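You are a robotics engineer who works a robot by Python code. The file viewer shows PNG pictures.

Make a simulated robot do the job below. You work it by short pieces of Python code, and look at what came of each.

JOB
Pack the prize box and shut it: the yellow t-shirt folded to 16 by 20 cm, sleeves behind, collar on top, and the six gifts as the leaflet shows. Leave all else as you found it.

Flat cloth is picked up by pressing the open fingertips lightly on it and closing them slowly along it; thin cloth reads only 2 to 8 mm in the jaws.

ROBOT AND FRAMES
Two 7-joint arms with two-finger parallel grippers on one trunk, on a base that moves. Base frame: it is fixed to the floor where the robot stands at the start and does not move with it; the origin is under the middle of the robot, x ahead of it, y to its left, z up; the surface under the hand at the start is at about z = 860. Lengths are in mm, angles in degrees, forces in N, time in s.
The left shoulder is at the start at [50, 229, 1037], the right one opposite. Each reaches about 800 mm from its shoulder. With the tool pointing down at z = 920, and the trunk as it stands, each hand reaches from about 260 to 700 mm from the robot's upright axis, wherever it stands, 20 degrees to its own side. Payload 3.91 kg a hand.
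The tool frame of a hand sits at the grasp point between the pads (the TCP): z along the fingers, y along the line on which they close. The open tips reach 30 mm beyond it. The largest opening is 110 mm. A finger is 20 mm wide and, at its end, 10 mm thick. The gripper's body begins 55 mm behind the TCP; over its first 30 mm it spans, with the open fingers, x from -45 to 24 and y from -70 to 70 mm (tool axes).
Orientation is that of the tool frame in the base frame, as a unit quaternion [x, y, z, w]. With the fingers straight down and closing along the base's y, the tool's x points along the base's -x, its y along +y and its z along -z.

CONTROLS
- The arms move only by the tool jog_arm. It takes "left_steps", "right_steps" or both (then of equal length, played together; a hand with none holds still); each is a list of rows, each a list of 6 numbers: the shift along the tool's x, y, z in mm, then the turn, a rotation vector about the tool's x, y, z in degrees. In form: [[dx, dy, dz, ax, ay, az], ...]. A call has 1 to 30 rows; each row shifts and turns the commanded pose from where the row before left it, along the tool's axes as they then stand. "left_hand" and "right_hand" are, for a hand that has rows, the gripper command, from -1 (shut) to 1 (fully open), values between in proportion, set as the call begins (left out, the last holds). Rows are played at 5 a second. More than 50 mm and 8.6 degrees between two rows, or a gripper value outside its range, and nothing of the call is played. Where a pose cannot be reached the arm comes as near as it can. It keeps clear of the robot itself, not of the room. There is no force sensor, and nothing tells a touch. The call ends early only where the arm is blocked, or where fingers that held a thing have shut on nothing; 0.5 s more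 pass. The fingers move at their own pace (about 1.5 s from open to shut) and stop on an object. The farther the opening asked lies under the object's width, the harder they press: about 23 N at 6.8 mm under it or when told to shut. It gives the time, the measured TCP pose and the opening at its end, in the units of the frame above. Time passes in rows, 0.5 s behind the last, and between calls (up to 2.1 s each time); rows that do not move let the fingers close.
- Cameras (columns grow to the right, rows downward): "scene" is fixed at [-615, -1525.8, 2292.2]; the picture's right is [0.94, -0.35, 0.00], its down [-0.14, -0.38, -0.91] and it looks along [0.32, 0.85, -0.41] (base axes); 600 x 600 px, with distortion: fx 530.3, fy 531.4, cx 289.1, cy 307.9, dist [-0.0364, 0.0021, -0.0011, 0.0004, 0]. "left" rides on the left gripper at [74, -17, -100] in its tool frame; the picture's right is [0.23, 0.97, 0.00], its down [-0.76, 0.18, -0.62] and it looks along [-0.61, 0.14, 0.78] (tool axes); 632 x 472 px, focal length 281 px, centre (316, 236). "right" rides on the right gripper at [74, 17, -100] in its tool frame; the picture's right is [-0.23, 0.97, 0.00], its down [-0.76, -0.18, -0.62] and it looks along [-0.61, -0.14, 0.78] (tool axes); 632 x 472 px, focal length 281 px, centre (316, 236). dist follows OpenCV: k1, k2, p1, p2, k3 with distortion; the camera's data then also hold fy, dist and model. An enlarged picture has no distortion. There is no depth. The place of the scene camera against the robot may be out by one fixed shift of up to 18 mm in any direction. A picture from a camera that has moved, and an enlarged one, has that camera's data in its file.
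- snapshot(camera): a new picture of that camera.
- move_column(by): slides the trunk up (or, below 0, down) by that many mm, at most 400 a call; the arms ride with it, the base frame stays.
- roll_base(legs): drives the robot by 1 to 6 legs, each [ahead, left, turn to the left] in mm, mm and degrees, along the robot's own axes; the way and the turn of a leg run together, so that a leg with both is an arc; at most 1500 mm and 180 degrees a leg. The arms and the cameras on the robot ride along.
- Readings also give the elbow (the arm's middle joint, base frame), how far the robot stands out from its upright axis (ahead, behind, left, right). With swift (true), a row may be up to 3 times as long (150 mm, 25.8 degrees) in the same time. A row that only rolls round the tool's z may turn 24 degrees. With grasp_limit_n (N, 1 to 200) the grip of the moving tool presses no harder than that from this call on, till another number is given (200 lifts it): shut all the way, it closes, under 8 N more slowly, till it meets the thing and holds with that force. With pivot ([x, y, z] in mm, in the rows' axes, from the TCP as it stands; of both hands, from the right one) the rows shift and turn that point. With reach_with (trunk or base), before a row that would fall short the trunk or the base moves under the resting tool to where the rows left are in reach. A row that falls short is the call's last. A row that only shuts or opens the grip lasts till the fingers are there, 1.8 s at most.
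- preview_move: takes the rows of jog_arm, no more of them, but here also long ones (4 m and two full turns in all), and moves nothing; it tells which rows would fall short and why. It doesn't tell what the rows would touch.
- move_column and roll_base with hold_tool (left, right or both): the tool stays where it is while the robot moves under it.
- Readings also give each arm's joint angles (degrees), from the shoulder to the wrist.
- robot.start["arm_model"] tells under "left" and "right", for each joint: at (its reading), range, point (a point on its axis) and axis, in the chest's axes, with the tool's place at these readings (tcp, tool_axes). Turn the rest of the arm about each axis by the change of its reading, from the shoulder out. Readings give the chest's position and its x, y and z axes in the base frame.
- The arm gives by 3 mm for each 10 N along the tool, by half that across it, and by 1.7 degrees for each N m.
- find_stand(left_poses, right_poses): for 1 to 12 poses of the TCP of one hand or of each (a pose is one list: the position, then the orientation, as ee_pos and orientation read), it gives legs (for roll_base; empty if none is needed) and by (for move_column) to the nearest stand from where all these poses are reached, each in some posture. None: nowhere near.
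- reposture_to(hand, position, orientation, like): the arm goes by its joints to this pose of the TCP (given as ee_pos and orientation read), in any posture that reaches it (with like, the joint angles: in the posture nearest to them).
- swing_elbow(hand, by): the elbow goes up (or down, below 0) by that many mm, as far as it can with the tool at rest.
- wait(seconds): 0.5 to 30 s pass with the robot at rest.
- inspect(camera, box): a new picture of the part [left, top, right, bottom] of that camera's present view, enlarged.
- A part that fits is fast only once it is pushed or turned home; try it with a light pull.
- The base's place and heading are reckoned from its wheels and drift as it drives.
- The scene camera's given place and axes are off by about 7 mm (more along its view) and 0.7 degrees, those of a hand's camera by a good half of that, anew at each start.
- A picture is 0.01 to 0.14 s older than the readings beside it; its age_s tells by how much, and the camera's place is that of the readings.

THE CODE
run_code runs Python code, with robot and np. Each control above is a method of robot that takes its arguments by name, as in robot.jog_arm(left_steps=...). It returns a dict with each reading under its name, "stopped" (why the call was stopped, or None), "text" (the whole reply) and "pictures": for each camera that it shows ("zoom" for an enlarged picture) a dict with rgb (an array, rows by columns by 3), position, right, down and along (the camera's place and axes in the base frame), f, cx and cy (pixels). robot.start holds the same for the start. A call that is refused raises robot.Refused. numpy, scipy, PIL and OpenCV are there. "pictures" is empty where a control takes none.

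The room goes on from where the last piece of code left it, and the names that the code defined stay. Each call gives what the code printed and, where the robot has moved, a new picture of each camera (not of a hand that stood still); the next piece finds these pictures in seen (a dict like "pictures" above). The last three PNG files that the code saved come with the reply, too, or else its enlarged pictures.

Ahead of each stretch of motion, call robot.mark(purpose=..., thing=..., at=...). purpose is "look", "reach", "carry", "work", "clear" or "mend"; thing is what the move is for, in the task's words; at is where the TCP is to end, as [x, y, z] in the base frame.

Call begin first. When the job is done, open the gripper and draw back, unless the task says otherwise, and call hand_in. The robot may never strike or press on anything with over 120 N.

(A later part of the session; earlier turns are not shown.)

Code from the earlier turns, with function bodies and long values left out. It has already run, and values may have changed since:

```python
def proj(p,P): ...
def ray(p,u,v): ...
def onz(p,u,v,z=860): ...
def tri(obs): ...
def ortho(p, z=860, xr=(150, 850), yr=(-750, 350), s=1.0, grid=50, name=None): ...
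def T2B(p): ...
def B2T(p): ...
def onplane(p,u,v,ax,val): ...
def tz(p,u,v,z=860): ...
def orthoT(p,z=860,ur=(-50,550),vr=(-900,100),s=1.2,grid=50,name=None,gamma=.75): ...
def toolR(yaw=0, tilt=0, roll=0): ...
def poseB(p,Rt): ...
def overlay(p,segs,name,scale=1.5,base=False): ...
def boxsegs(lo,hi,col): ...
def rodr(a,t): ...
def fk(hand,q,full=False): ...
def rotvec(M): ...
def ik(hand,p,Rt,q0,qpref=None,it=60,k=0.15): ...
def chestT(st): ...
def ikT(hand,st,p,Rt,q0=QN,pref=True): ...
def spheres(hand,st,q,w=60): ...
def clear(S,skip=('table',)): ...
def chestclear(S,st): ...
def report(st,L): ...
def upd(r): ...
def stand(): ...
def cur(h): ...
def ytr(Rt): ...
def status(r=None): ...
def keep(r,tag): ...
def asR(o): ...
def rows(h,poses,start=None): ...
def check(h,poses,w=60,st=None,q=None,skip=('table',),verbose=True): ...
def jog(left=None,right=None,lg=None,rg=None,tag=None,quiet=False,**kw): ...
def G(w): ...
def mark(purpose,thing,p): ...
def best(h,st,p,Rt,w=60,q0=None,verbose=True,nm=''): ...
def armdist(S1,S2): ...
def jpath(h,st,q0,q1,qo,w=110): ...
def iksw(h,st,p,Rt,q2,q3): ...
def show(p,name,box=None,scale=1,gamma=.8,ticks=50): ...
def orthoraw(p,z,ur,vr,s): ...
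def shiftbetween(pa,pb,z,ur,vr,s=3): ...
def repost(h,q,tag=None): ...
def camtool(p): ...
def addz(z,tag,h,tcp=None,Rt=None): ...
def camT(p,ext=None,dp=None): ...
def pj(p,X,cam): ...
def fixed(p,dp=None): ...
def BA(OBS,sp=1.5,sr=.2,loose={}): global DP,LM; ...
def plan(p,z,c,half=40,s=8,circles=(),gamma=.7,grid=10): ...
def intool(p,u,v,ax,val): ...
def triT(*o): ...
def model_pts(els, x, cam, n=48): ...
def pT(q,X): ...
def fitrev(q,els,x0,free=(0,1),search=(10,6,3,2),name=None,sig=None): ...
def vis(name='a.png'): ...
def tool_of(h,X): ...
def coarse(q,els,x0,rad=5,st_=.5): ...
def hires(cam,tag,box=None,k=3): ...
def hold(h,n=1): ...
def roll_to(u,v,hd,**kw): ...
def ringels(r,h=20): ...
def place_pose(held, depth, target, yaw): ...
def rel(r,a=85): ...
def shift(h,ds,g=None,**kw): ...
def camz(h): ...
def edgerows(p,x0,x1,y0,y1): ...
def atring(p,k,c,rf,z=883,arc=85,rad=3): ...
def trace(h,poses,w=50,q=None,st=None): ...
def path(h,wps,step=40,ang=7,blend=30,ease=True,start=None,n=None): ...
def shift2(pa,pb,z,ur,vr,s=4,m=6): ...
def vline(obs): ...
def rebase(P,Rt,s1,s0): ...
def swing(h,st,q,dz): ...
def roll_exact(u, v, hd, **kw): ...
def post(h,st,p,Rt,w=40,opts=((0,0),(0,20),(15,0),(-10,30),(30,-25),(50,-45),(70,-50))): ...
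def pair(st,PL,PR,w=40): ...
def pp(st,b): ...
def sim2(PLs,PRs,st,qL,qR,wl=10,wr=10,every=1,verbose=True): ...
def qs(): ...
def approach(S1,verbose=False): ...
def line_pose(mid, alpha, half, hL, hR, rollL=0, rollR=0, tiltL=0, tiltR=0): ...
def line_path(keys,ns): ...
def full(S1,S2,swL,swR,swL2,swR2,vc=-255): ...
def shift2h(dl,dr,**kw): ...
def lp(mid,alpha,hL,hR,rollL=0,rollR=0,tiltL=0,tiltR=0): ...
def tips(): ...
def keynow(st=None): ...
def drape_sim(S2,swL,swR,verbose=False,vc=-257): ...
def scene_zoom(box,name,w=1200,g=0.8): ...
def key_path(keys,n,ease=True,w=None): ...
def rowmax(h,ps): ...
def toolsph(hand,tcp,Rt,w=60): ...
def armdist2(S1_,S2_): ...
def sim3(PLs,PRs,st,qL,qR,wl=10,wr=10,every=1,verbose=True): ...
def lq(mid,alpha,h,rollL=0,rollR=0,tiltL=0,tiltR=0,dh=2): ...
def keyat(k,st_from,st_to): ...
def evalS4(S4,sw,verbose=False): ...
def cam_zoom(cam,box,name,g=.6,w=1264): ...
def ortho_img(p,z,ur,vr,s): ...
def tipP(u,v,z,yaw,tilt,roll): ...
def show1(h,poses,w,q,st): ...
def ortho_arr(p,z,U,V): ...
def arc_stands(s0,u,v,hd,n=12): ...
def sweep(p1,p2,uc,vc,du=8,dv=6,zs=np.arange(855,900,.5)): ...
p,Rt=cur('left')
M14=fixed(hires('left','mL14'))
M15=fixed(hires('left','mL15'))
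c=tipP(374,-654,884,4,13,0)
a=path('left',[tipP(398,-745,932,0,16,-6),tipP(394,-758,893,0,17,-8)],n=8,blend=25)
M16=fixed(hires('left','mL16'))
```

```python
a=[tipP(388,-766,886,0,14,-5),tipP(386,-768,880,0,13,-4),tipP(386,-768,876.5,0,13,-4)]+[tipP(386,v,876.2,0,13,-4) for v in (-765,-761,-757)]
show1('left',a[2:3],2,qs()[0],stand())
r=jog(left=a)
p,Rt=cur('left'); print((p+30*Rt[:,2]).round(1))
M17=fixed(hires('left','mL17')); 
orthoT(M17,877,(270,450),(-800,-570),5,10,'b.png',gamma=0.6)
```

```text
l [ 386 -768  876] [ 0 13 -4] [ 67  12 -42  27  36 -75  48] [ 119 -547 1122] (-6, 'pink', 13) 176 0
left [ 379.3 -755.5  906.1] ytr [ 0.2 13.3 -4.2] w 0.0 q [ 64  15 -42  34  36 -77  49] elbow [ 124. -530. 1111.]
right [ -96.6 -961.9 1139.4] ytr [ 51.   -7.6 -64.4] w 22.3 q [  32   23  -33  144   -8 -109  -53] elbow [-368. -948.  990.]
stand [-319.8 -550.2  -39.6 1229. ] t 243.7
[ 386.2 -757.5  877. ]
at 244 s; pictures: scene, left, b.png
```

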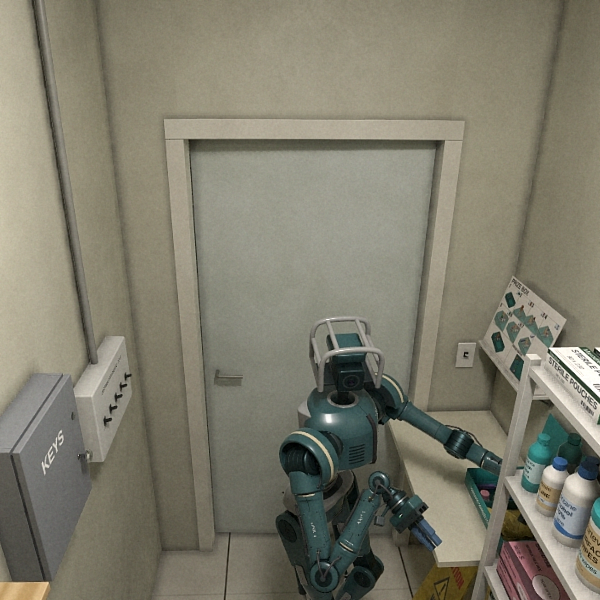

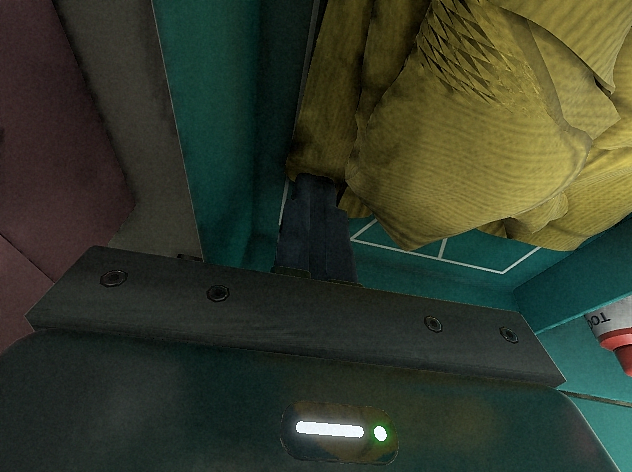

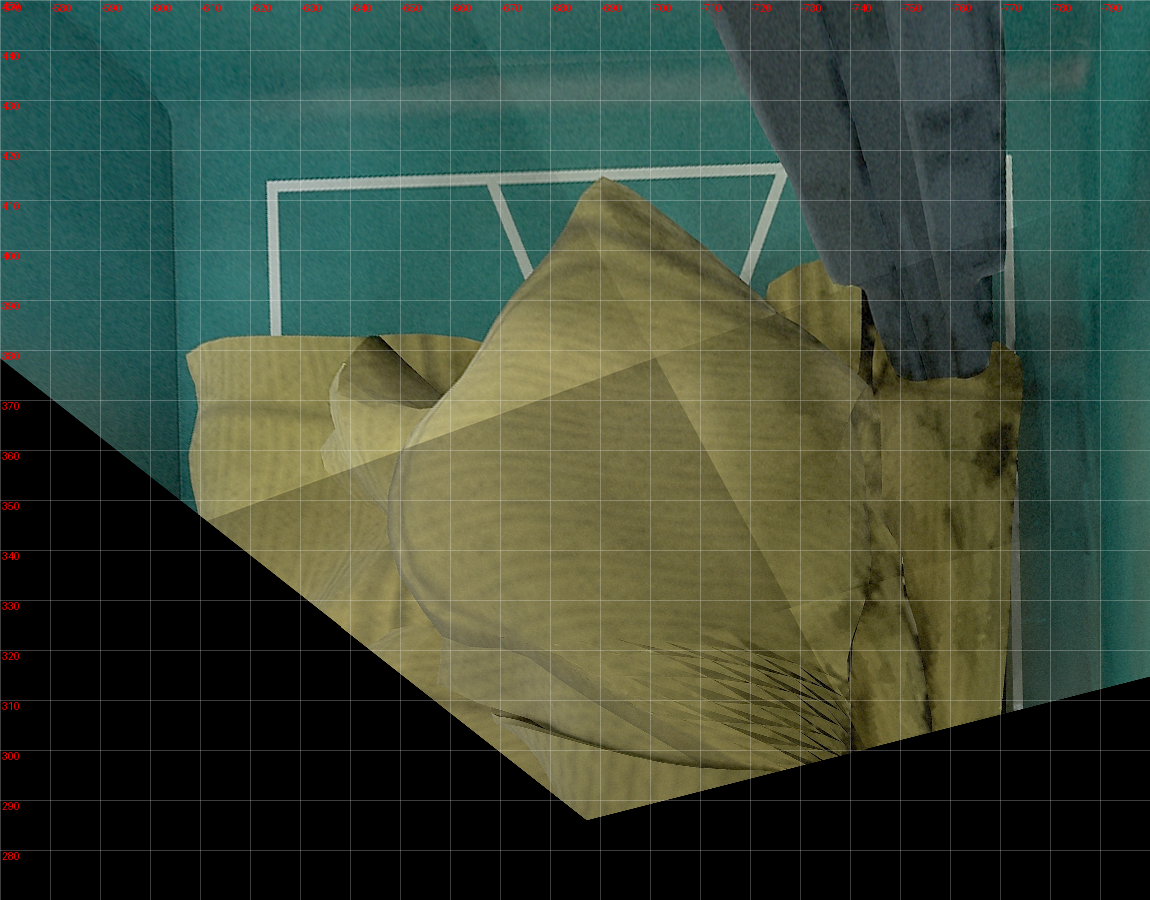

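```python
a=[tipP(386,v,876.2,0,13,-4) for v in (-754,-750,-746,-742,-738,-736)]
r=jog(left=a)
p,Rt=cur('left'); print((p+30*Rt[:,2]).round(1))
M18=fixed(hires('left','mL18')); 
orthoT(M18,877,(270,450),(-800,-570),5,10,'b.png',gamma=0.6)
for n,m in (('a',M16),('c',M18)):
    orthoT(m,975,(200,480),(-900,-760),2.5,20,n+'.png',gamma=0.6)
```

```text
left [ 379.5 -733.5  905.3] ytr [-0.1 13.  -3.9] w 0.0 q [ 61  20 -41  42  37 -80  50] elbow [ 128. -505. 1098.]
right [ -96.6 -961.7 1139.5] ytr [ 51.   -7.6 -64.4] w 22.3 q [  32   23  -33  144   -8 -109  -53] elbow [-368. -948.  990.]
stand [-319.7 -550.   -39.6 1229. ] t 245.1
[ 386.2 -735.5  876.1]
at 245 s; pictures: scene, left, b.png, a.png, c.png
```

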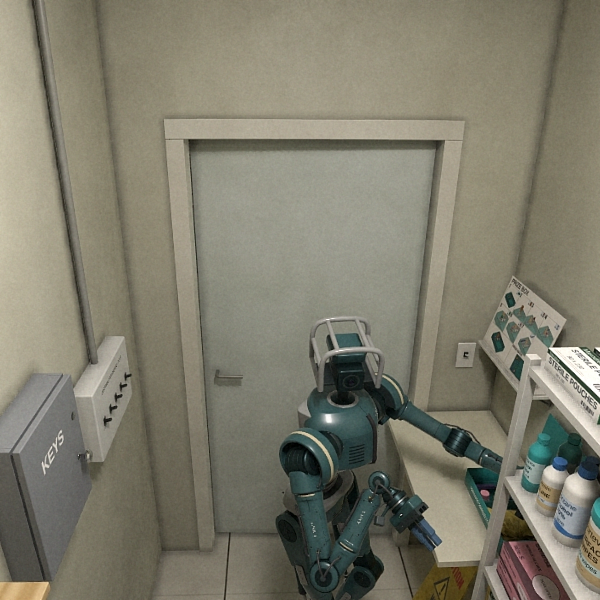

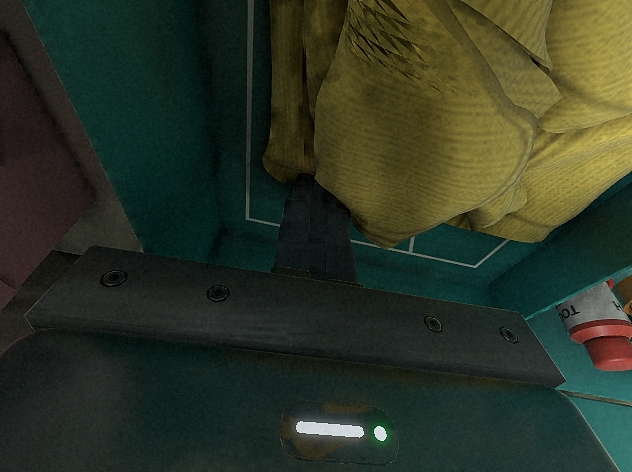

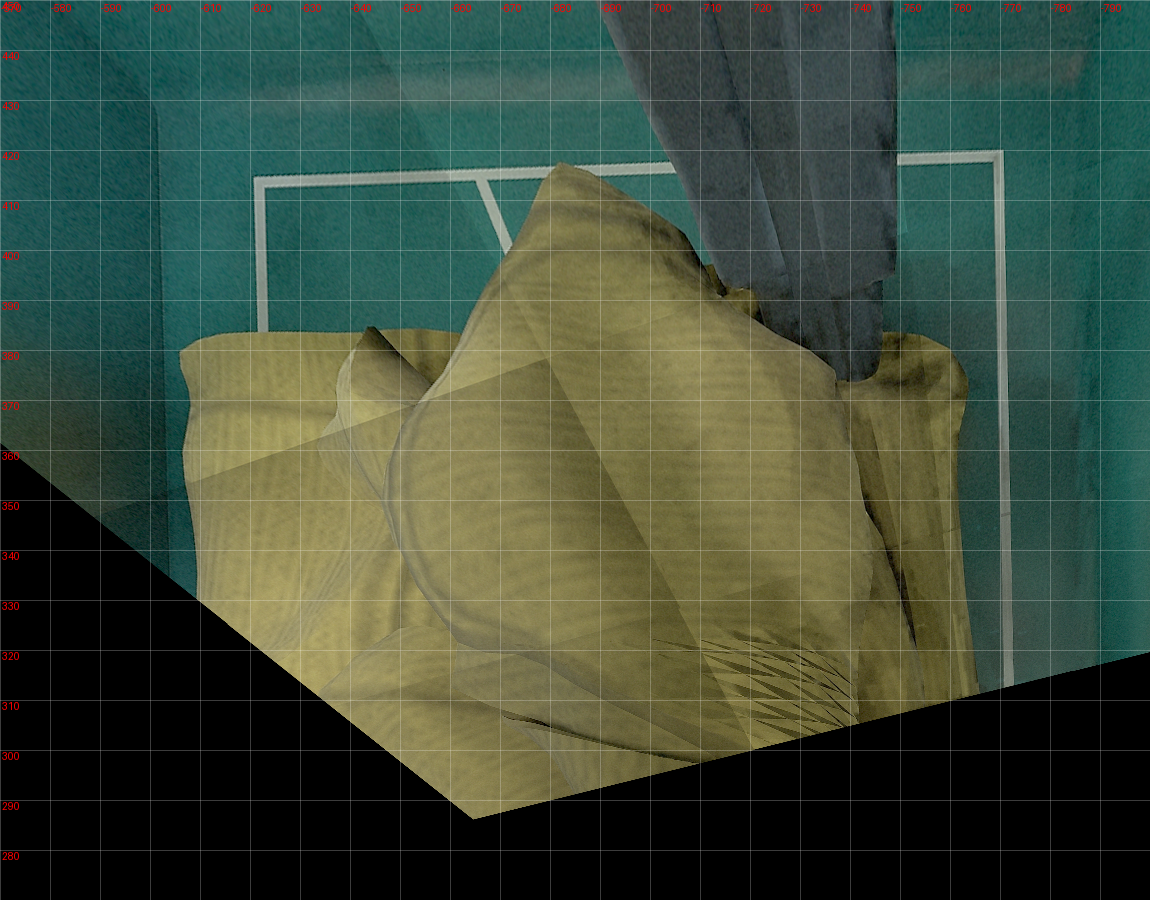

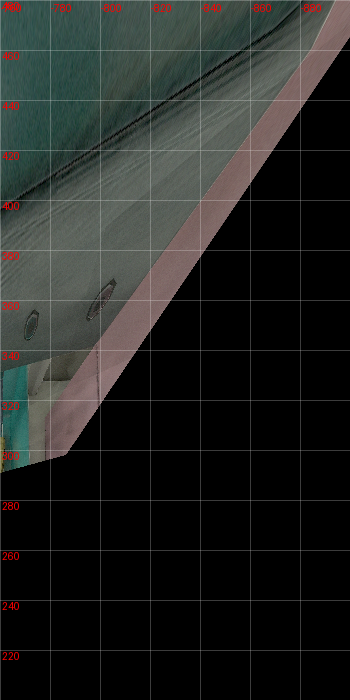

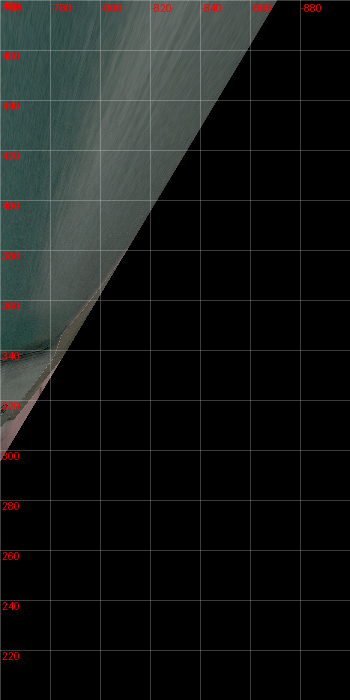

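```python
mark('mend','yellow t-shirt: left shoulder fold',[258,-735,990])
a=[tipP(387,-736,882,0,13,-4)]+path('left',[tipP(396,-738,935,-3,13,-3),tipP(320,-730,970,-35,12,0),tipP(266,-735,965,-68,10,0)],start=tipP(387,-736,882,0,13,-4),step=40,ang=8,blend=25)
print(len(a)); show1('left',a[::2]+a[-1:],30,qs()[0],stand())
```

```text
13
  l [ 387 -736  882] [ 0 13 -4] [ 61  20 -41  42  37 -81  50] [ 129 -504 1099] (20, 'boxR', 17) 189 0
  l [ 392 -737  927] [-4 13 -3] [ 65  21 -41  44  38 -86  46] [ 137 -505 1118] (21, 'boxR', 16) 197 0
  l [ 361 -734  951] [-18  13  -2] [ 62  25 -41  59  42 -93  38] [ 141 -477 1107] (33, 'boxR', 16) 206 0
  l [ 325 -731  967] [-33  12   0] [ 59  29 -41  71  46 -98  29] [ 143 -454 1100] (48, 'boxR', 16) 215 0
  l [ 298 -732  968] [-49  11   0] [ 58  31 -42  77  51 -99  18] [ 143 -442 1096] (50, 'boxR', 16) 219 0
  l [ 276 -734  966] [-62  10   0] [ 57  32 -43  80  55 -99   7] [ 143 -436 1094] (50, 'boxR', 16) 221 0
  l [ 266 -735  965] [-68  10   0] [ 57  33 -43  81  56 -99   3] [ 143 -434 1093] (45, 'boxF', 16) 222 0
  l [ 266 -735  965] [-68  10   0] [ 57  33 -43  81  56 -99   3] [ 143 -434 1093] (45, 'boxF', 16) 222 0
at 245 s; pictures: none, as the robot has not moved
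```

```python
r=jog(left=a,lg=G(34))
M19=fixed(hires('left','mL19')); show(M19,'a.png',box=(300,0,1896,900),scale=1.15,gamma=0.6)
orthoT(M19,900,(190,440),(-810,-620),5,10,'b.png',gamma=0.6)
```

```text
left [ 265.1 -730.1  994.8] ytr [-68.2  10.   -0.4] w 34.0 q [ 57  33 -44  81  57 -98   3] elbow [ 144. -432. 1097.]
right [ -96.6 -961.7 1139.5] ytr [ 51.   -7.6 -64.4] w 22.3 q [  31   23  -33  144   -8 -109  -53] elbow [-370. -948.  991.]
stand [-319.9 -550.2  -39.6 1230.4] t 248.0
at 248 s; pictures: scene, left, a.png, b.png
```

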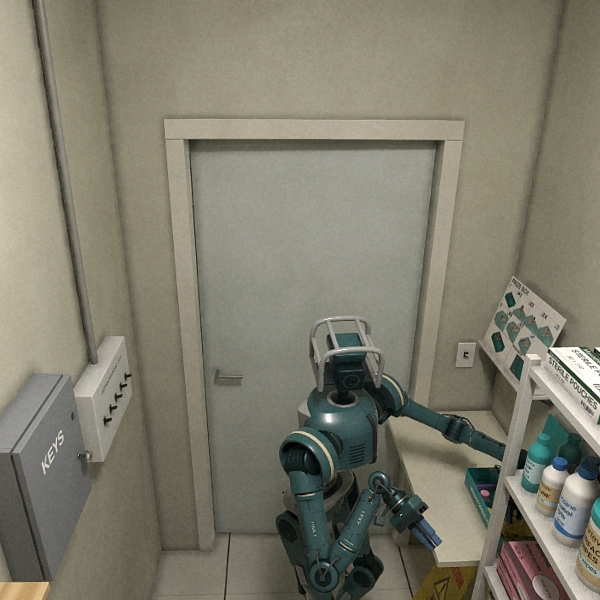

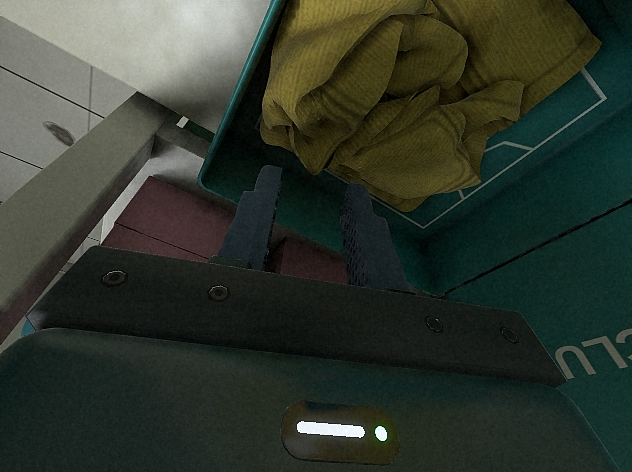

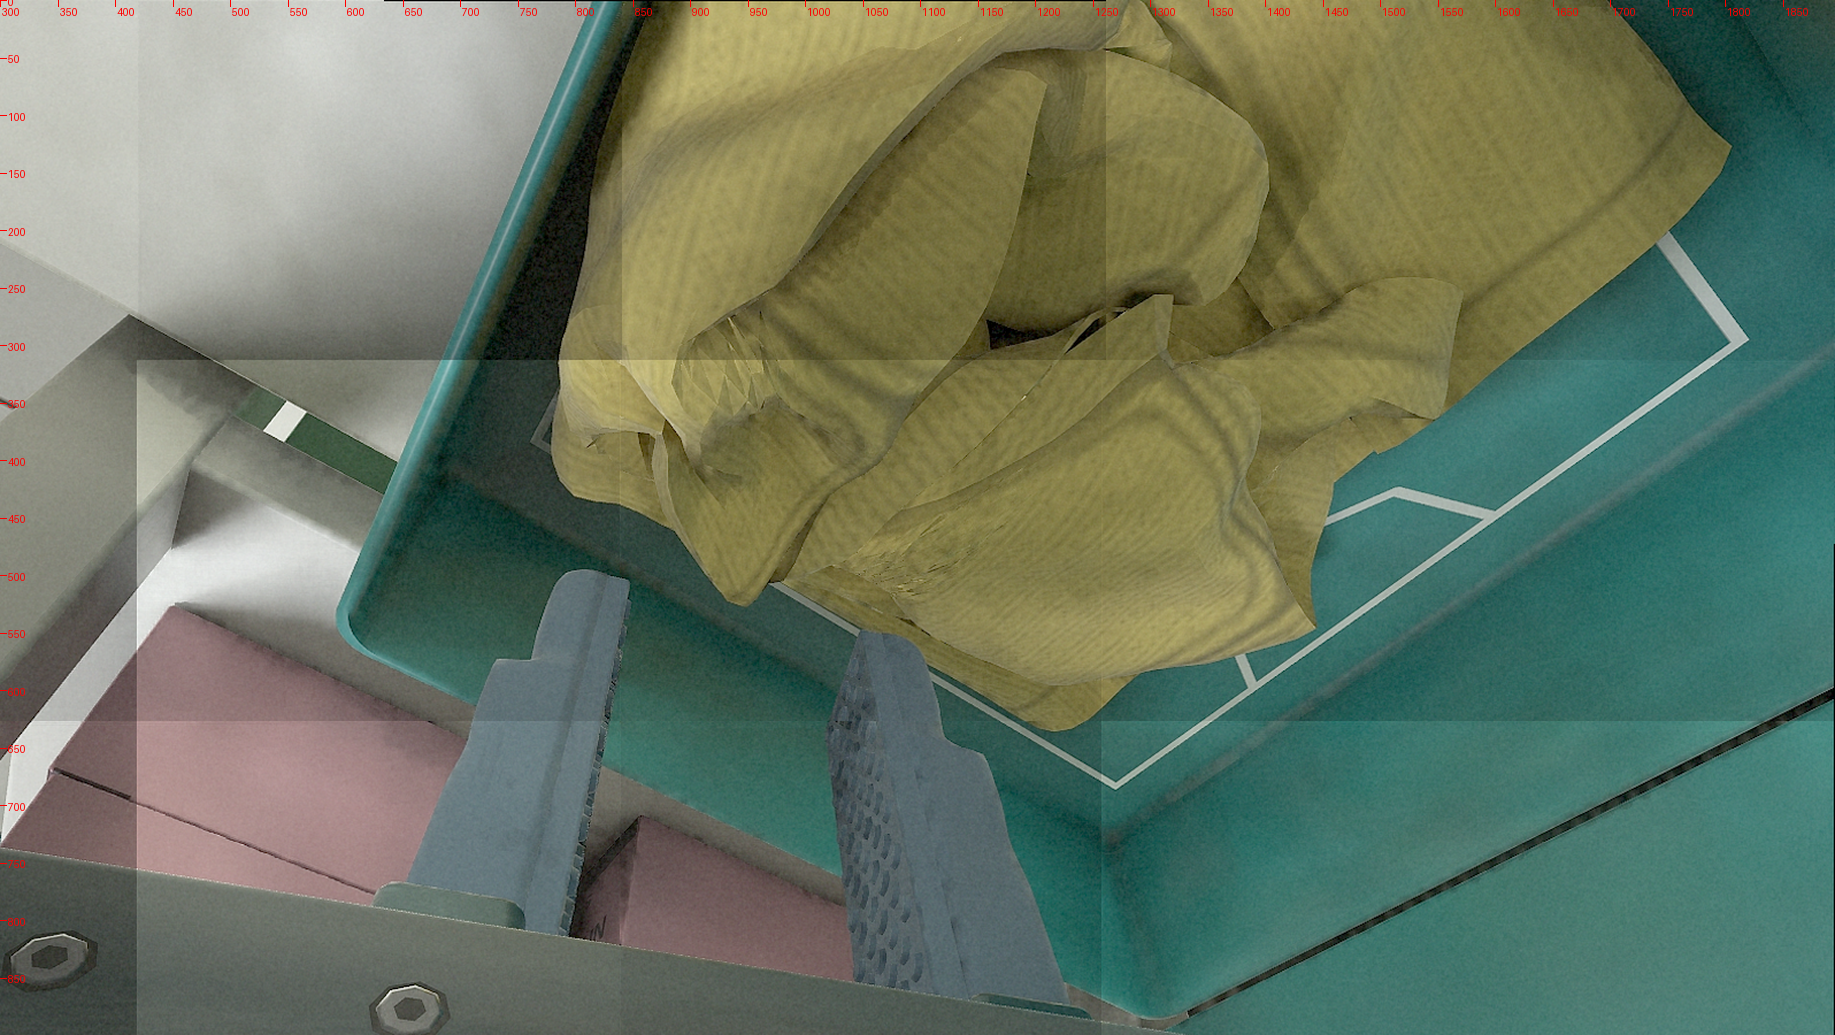

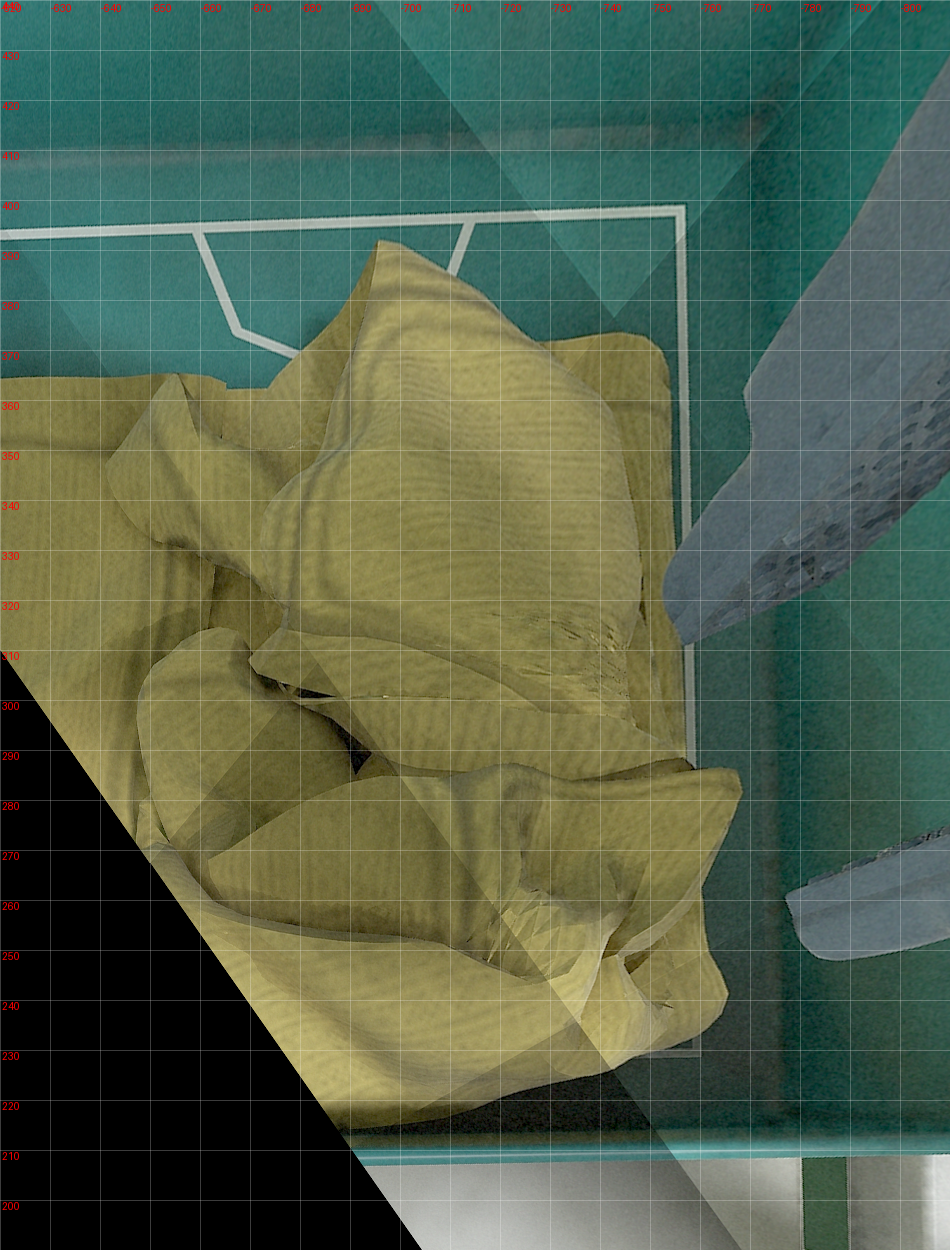

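```python
a=path('left',[tipP(262,-746,945,-42,18,0)],step=20,ang=8); print(len(a))
show1('left',a[-1:],34,qs()[0],stand())
r=jog(left=a)
M20=fixed(hires('left','mL20')); show(M20,'a.png',box=(500,0,1500,700),scale=1.7,gamma=0.55,ticks=20)
show(M19,'b.png',box=(700,200,1200,600),scale=3,gamma=0.55,ticks=20)
```

```text
6
  l [ 262 -746  945] [-42  18   0] [ 50  33 -43  89  45 -94  33] [ 130 -424 1070] (23, 'boxR', 16) 214 0
left [ 254.7 -740.1  973.8] ytr [-41.9  17.9   0.2] w 34.0 q [ 51  33 -44  90  46 -93  33] elbow [ 132. -423. 1072.]
right [ -96.6 -961.7 1139.5] ytr [ 51.   -7.6 -64.4] w 22.3 q [  31   23  -33  144   -8 -109  -53] elbow [-369. -949.  991.]
stand [-319.5 -550.1  -39.6 1229.7] t 249.7
at 250 s; pictures: scene, left, a.png, b.png
```

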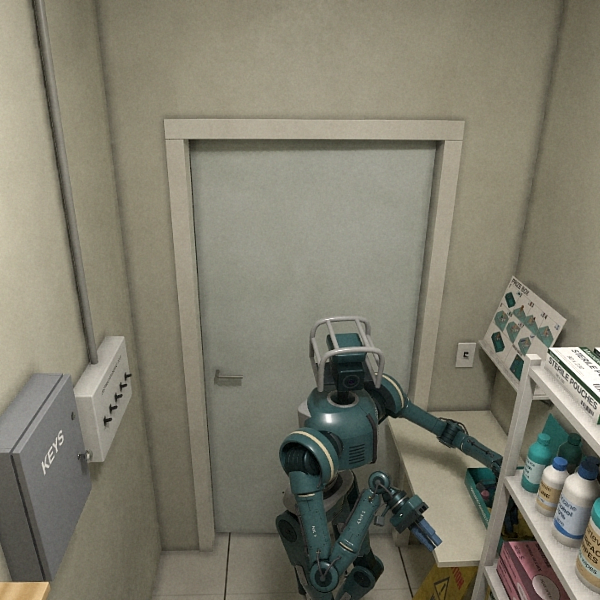

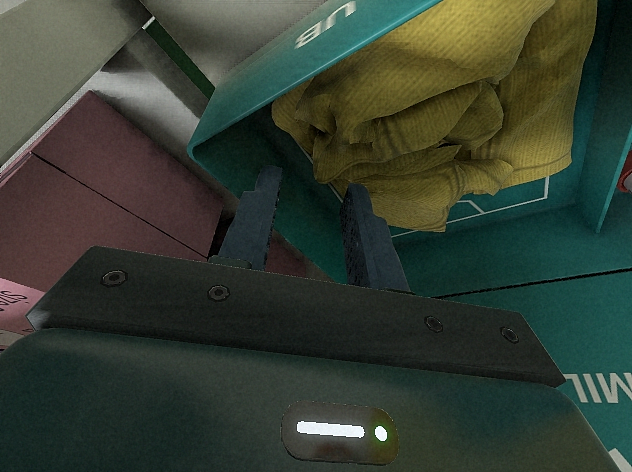

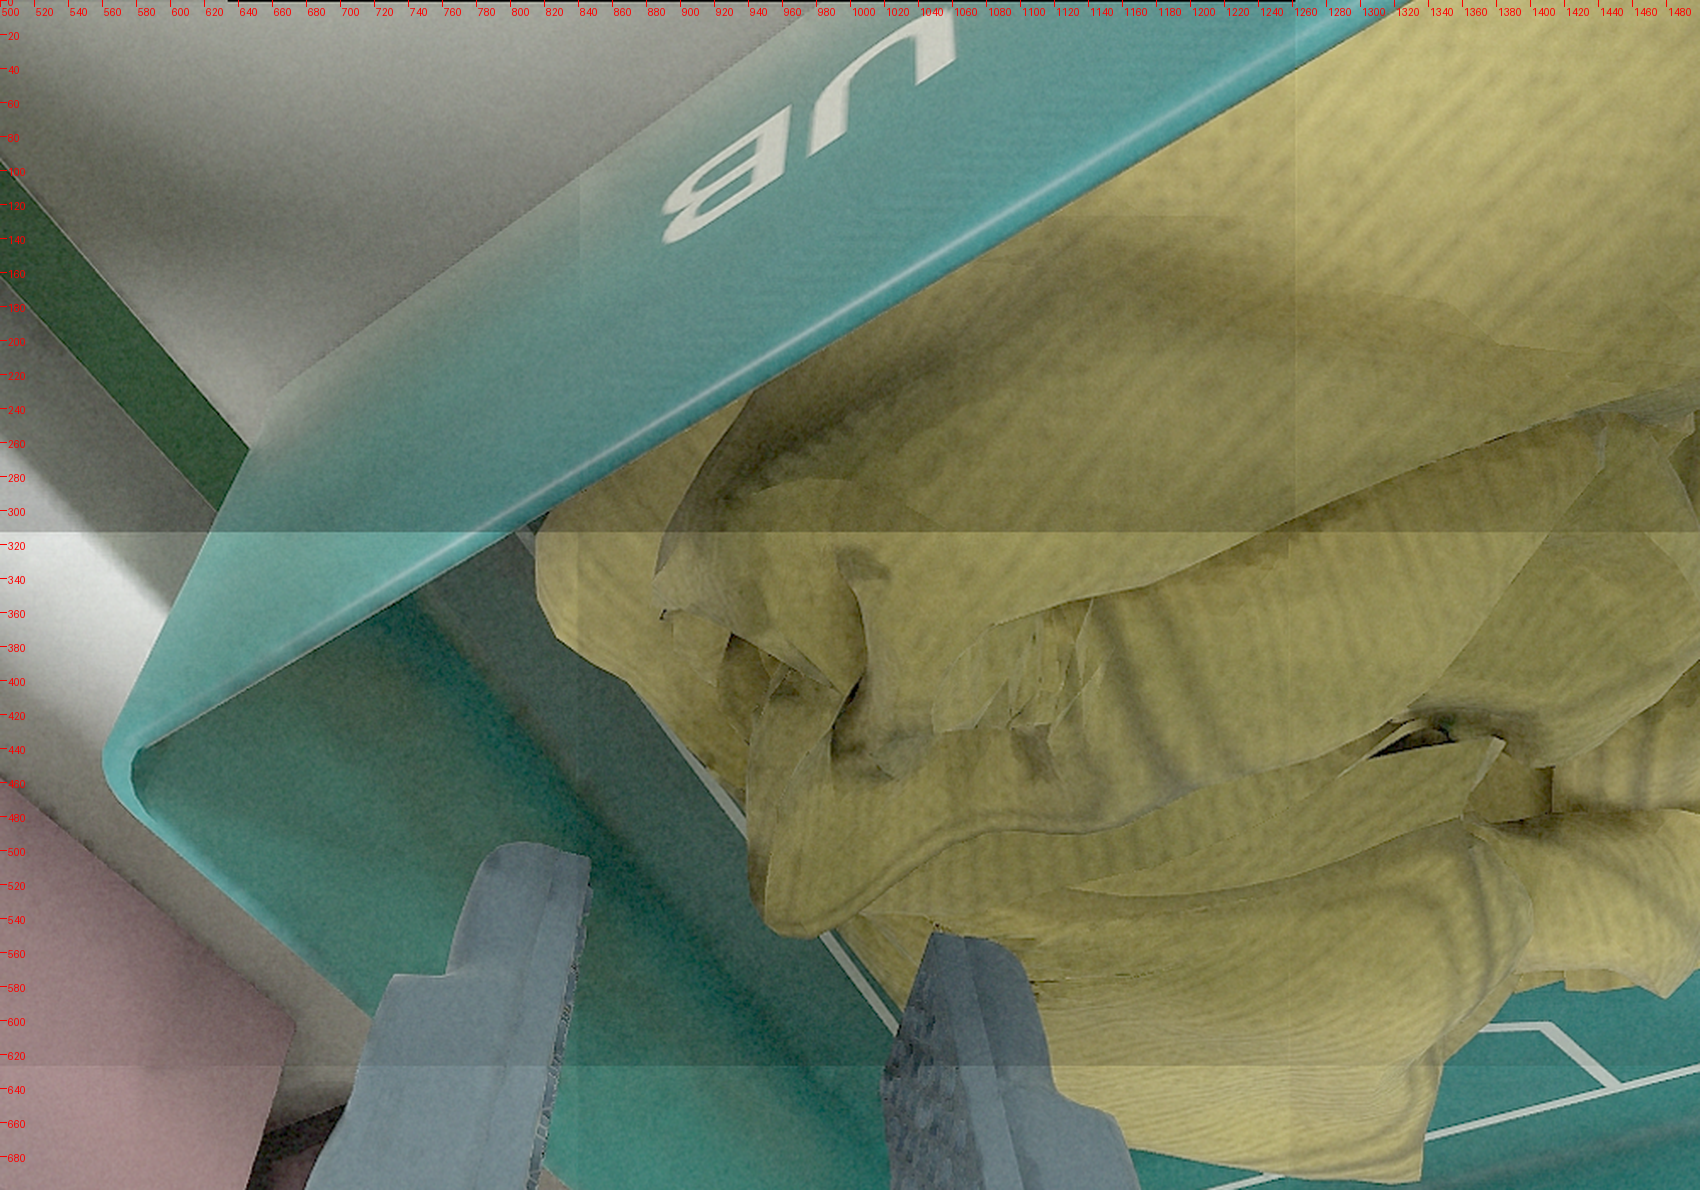

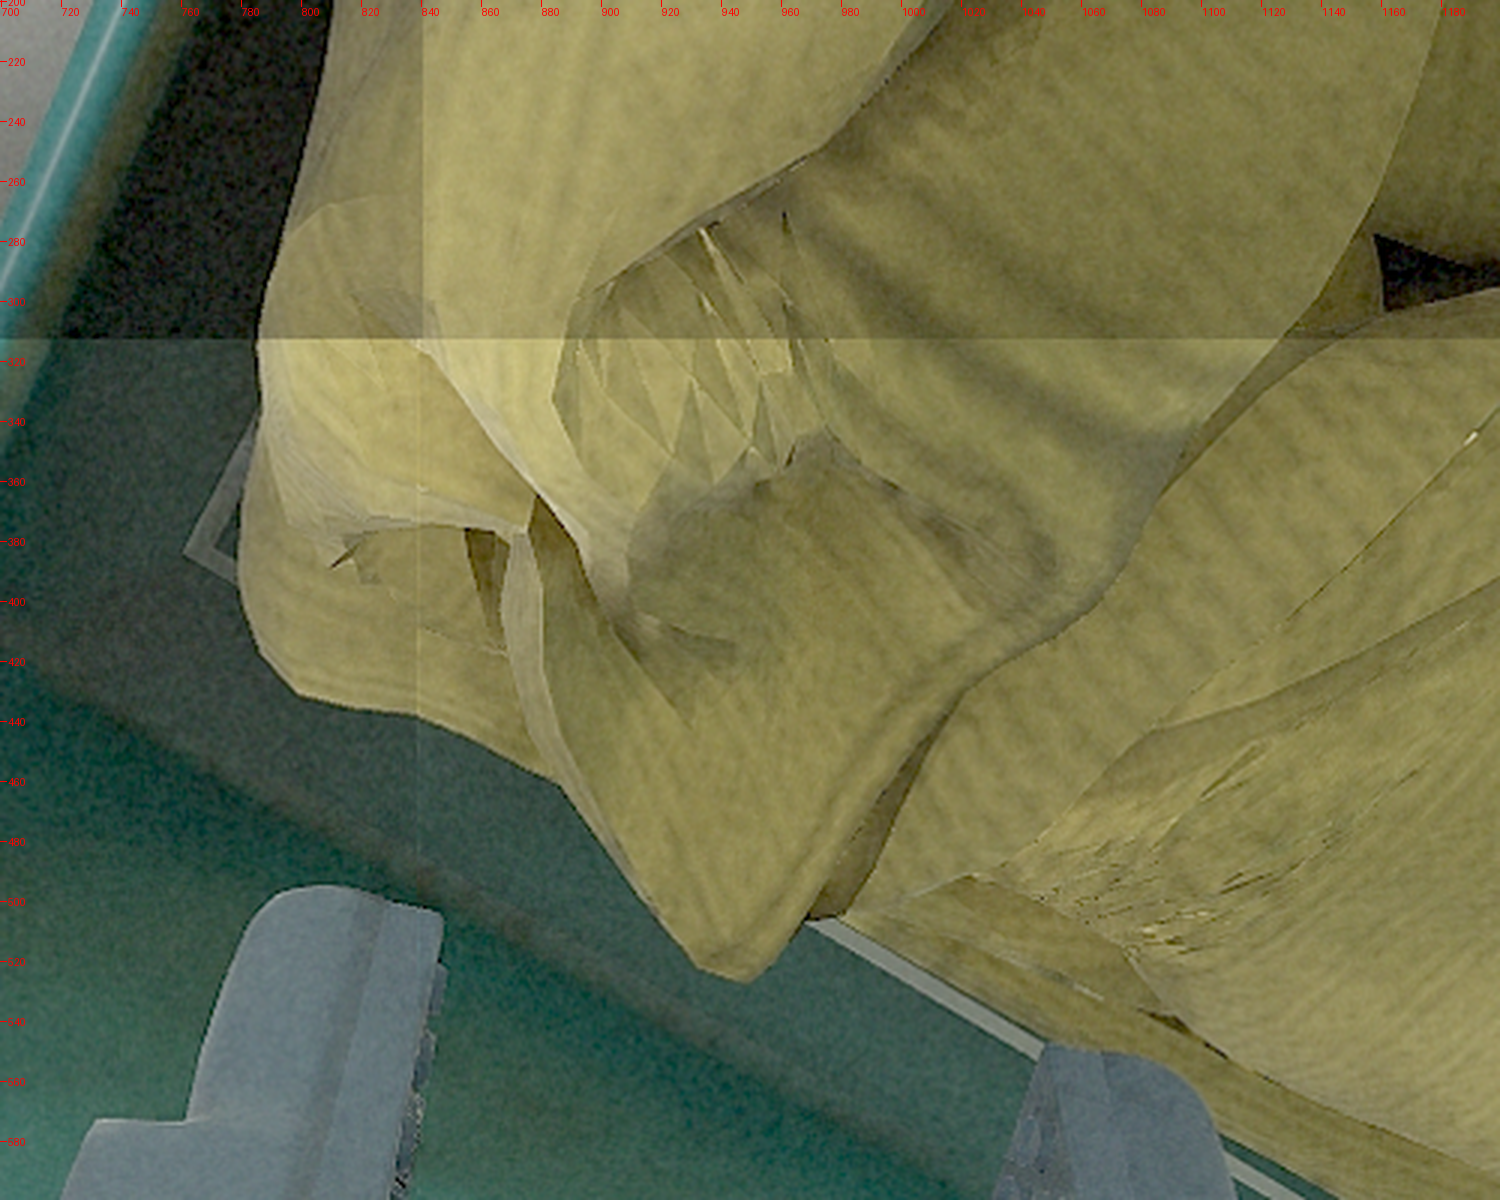

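```python
for k,(a_,b_) in {'corner':((945,522),(968,548)),'ridge back':((873,378),(962,393)),'dimple':((912,410),(1005,443)),'seam end':((1055,403),(1150,478)),'front kink':((812,387),(890,362)),'rim corner':((605,545),(570,445)),'outline V':((1597,449),(1452,640))}.items():
    print(k,triT((M19,*a_),(M20,*b_)))
```

```text
corner (array([ 274.5, -749.6,  925.9]), array([0.5, 0.5]))
ridge back (array([ 245.8, -734.8,  919.2]), array([0.6, 0.6]))
dimple (array([ 253.7, -730.9,  927.1]), array([0.4, 0.4]))
seam end (array([ 276.1, -713.1,  923.7]), array([1.8, 1.8]))
front kink (array([ 236.8, -745. ,  916.1]), array([0., 0.]))
rim corner (array([ 214.6, -792.2,  936.8]), array([0.2, 0.2]))
outline V (array([ 418.4, -660. ,  875.2]), array([0.2, 0.2]))
at 250 s; pictures: none, as the robot has not moved
```

```python
a=path('left',[tipP(258,-736,933,-30,18,0),tipP(262.5,-737.5,909,-28,18,0)],step=14,ang=8,blend=6); print(len(a))
show1('left',a[-1:],34,qs()[0],stand())
r=jog(left=a)
M21=fixed(hires('left','mL21',box=(150,40,520,300))); show(M21,'a.png',scale=1.4,gamma=0.55)
```

```text
6
  l [ 262 -738  909] [-28  18   0] [ 47  31 -45  88  39 -92  47] [ 121 -423 1054] (21, 'boxF', 17) 206 0
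left [ 254.6 -732.6  936.8] ytr [-27.9  18.    0.1] w 34.0 q [ 47  31 -44  88  39 -93  47] elbow [ 120. -424. 1053.]
right [ -96.5 -961.7 1139.5] ytr [ 51.   -7.6 -64.4] w 22.3 q [  31   23  -33  144   -8 -109  -53] elbow [-369. -949.  991.]
stand [-319.5 -550.1  -39.6 1229.7] t 251.2
at 251 s; pictures: scene, left, a.png
```

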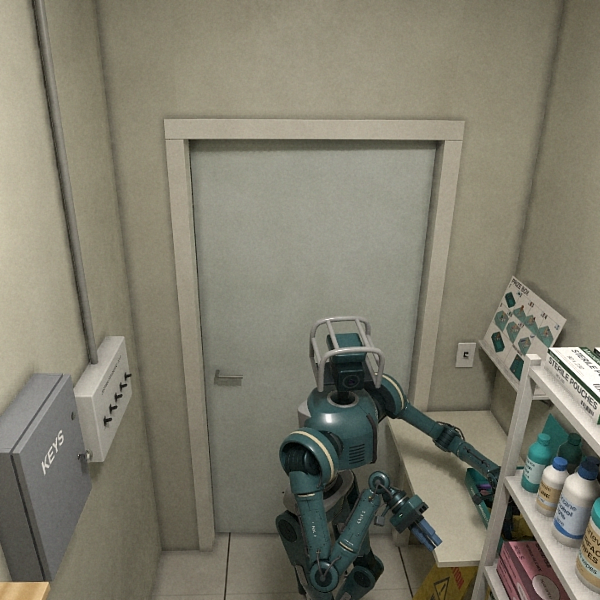

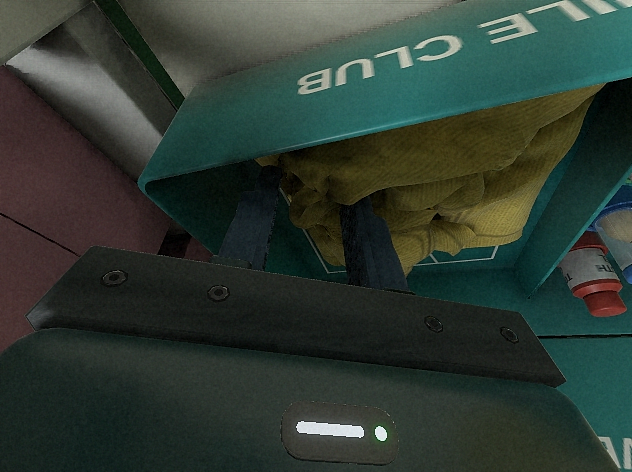

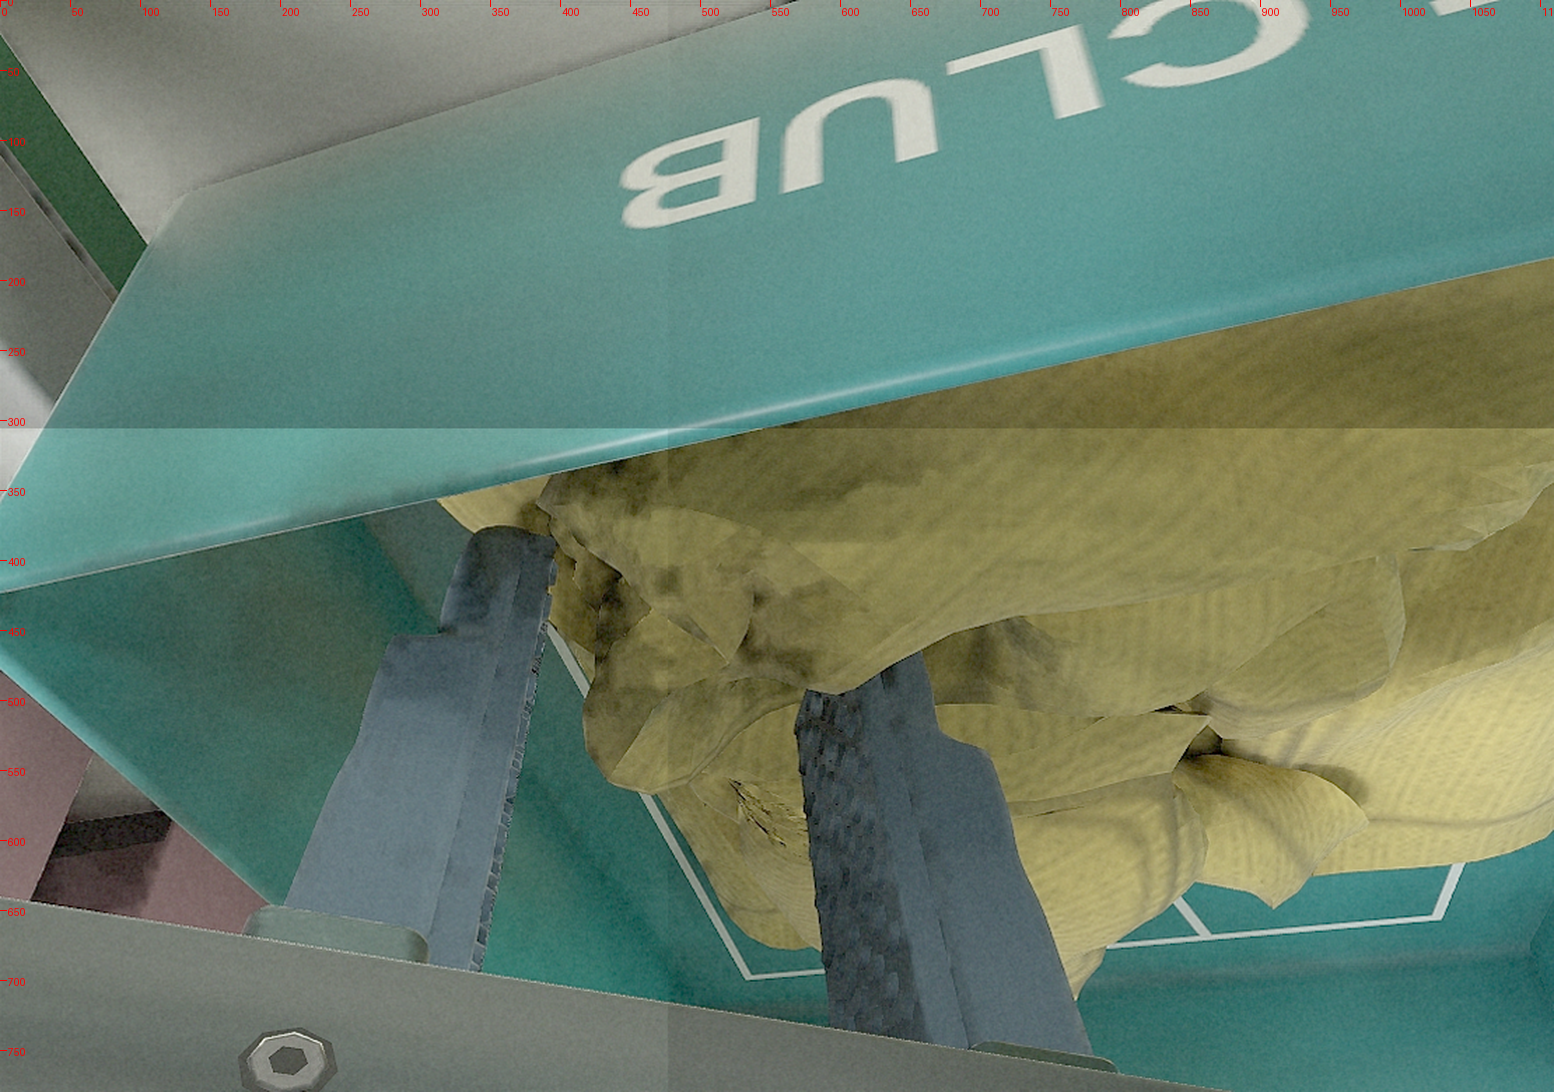

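```python
r=jog(left=[tipP(262.5,-737.5,906,-28,18,0)]*7,lg=-1,grasp_limit_n=7)
a=[cur('left')]+path('left',[tipP(262,-738,950,-32,22,0),tipP(272,-728,982,-38,28,0)],n=5)
r=jog(left=a,lg=-1,grasp_limit_n=20)
M22=fixed(hires('left','mL22')); show(M22,'a.png',box=(300,0,1896,900),scale=1.15,gamma=0.6)
```

```text
left [ 254.5 -733.   935. ] ytr [-28.   18.1  -0.2] w 6.4 q [ 46  31 -44  88  38 -92  47] elbow [ 119. -423. 1052.]
right [ -96.6 -961.7 1139.5] ytr [ 51.   -7.6 -64.4] w 22.3 q [  31   23  -33  144   -8 -109  -53] elbow [-369. -949.  991.]
stand [-319.5 -550.   -39.6 1229.7] t 253.0
left [ 260.6 -720.3 1008.7] ytr [-38.1  27.7   0.1] w 4.6 q [ 48  38 -41 100  41 -91  39] elbow [ 132. -390. 1072.]
right [ -96.6 -961.7 1139.5] ytr [ 51.   -7.6 -64.4] w 22.3 q [  31   23  -33  144   -8 -109  -53] elbow [-369. -949.  991.]
stand [-319.5 -550.   -39.6 1229.8] t 254.7
at 255 s; pictures: scene, left, a.png
```

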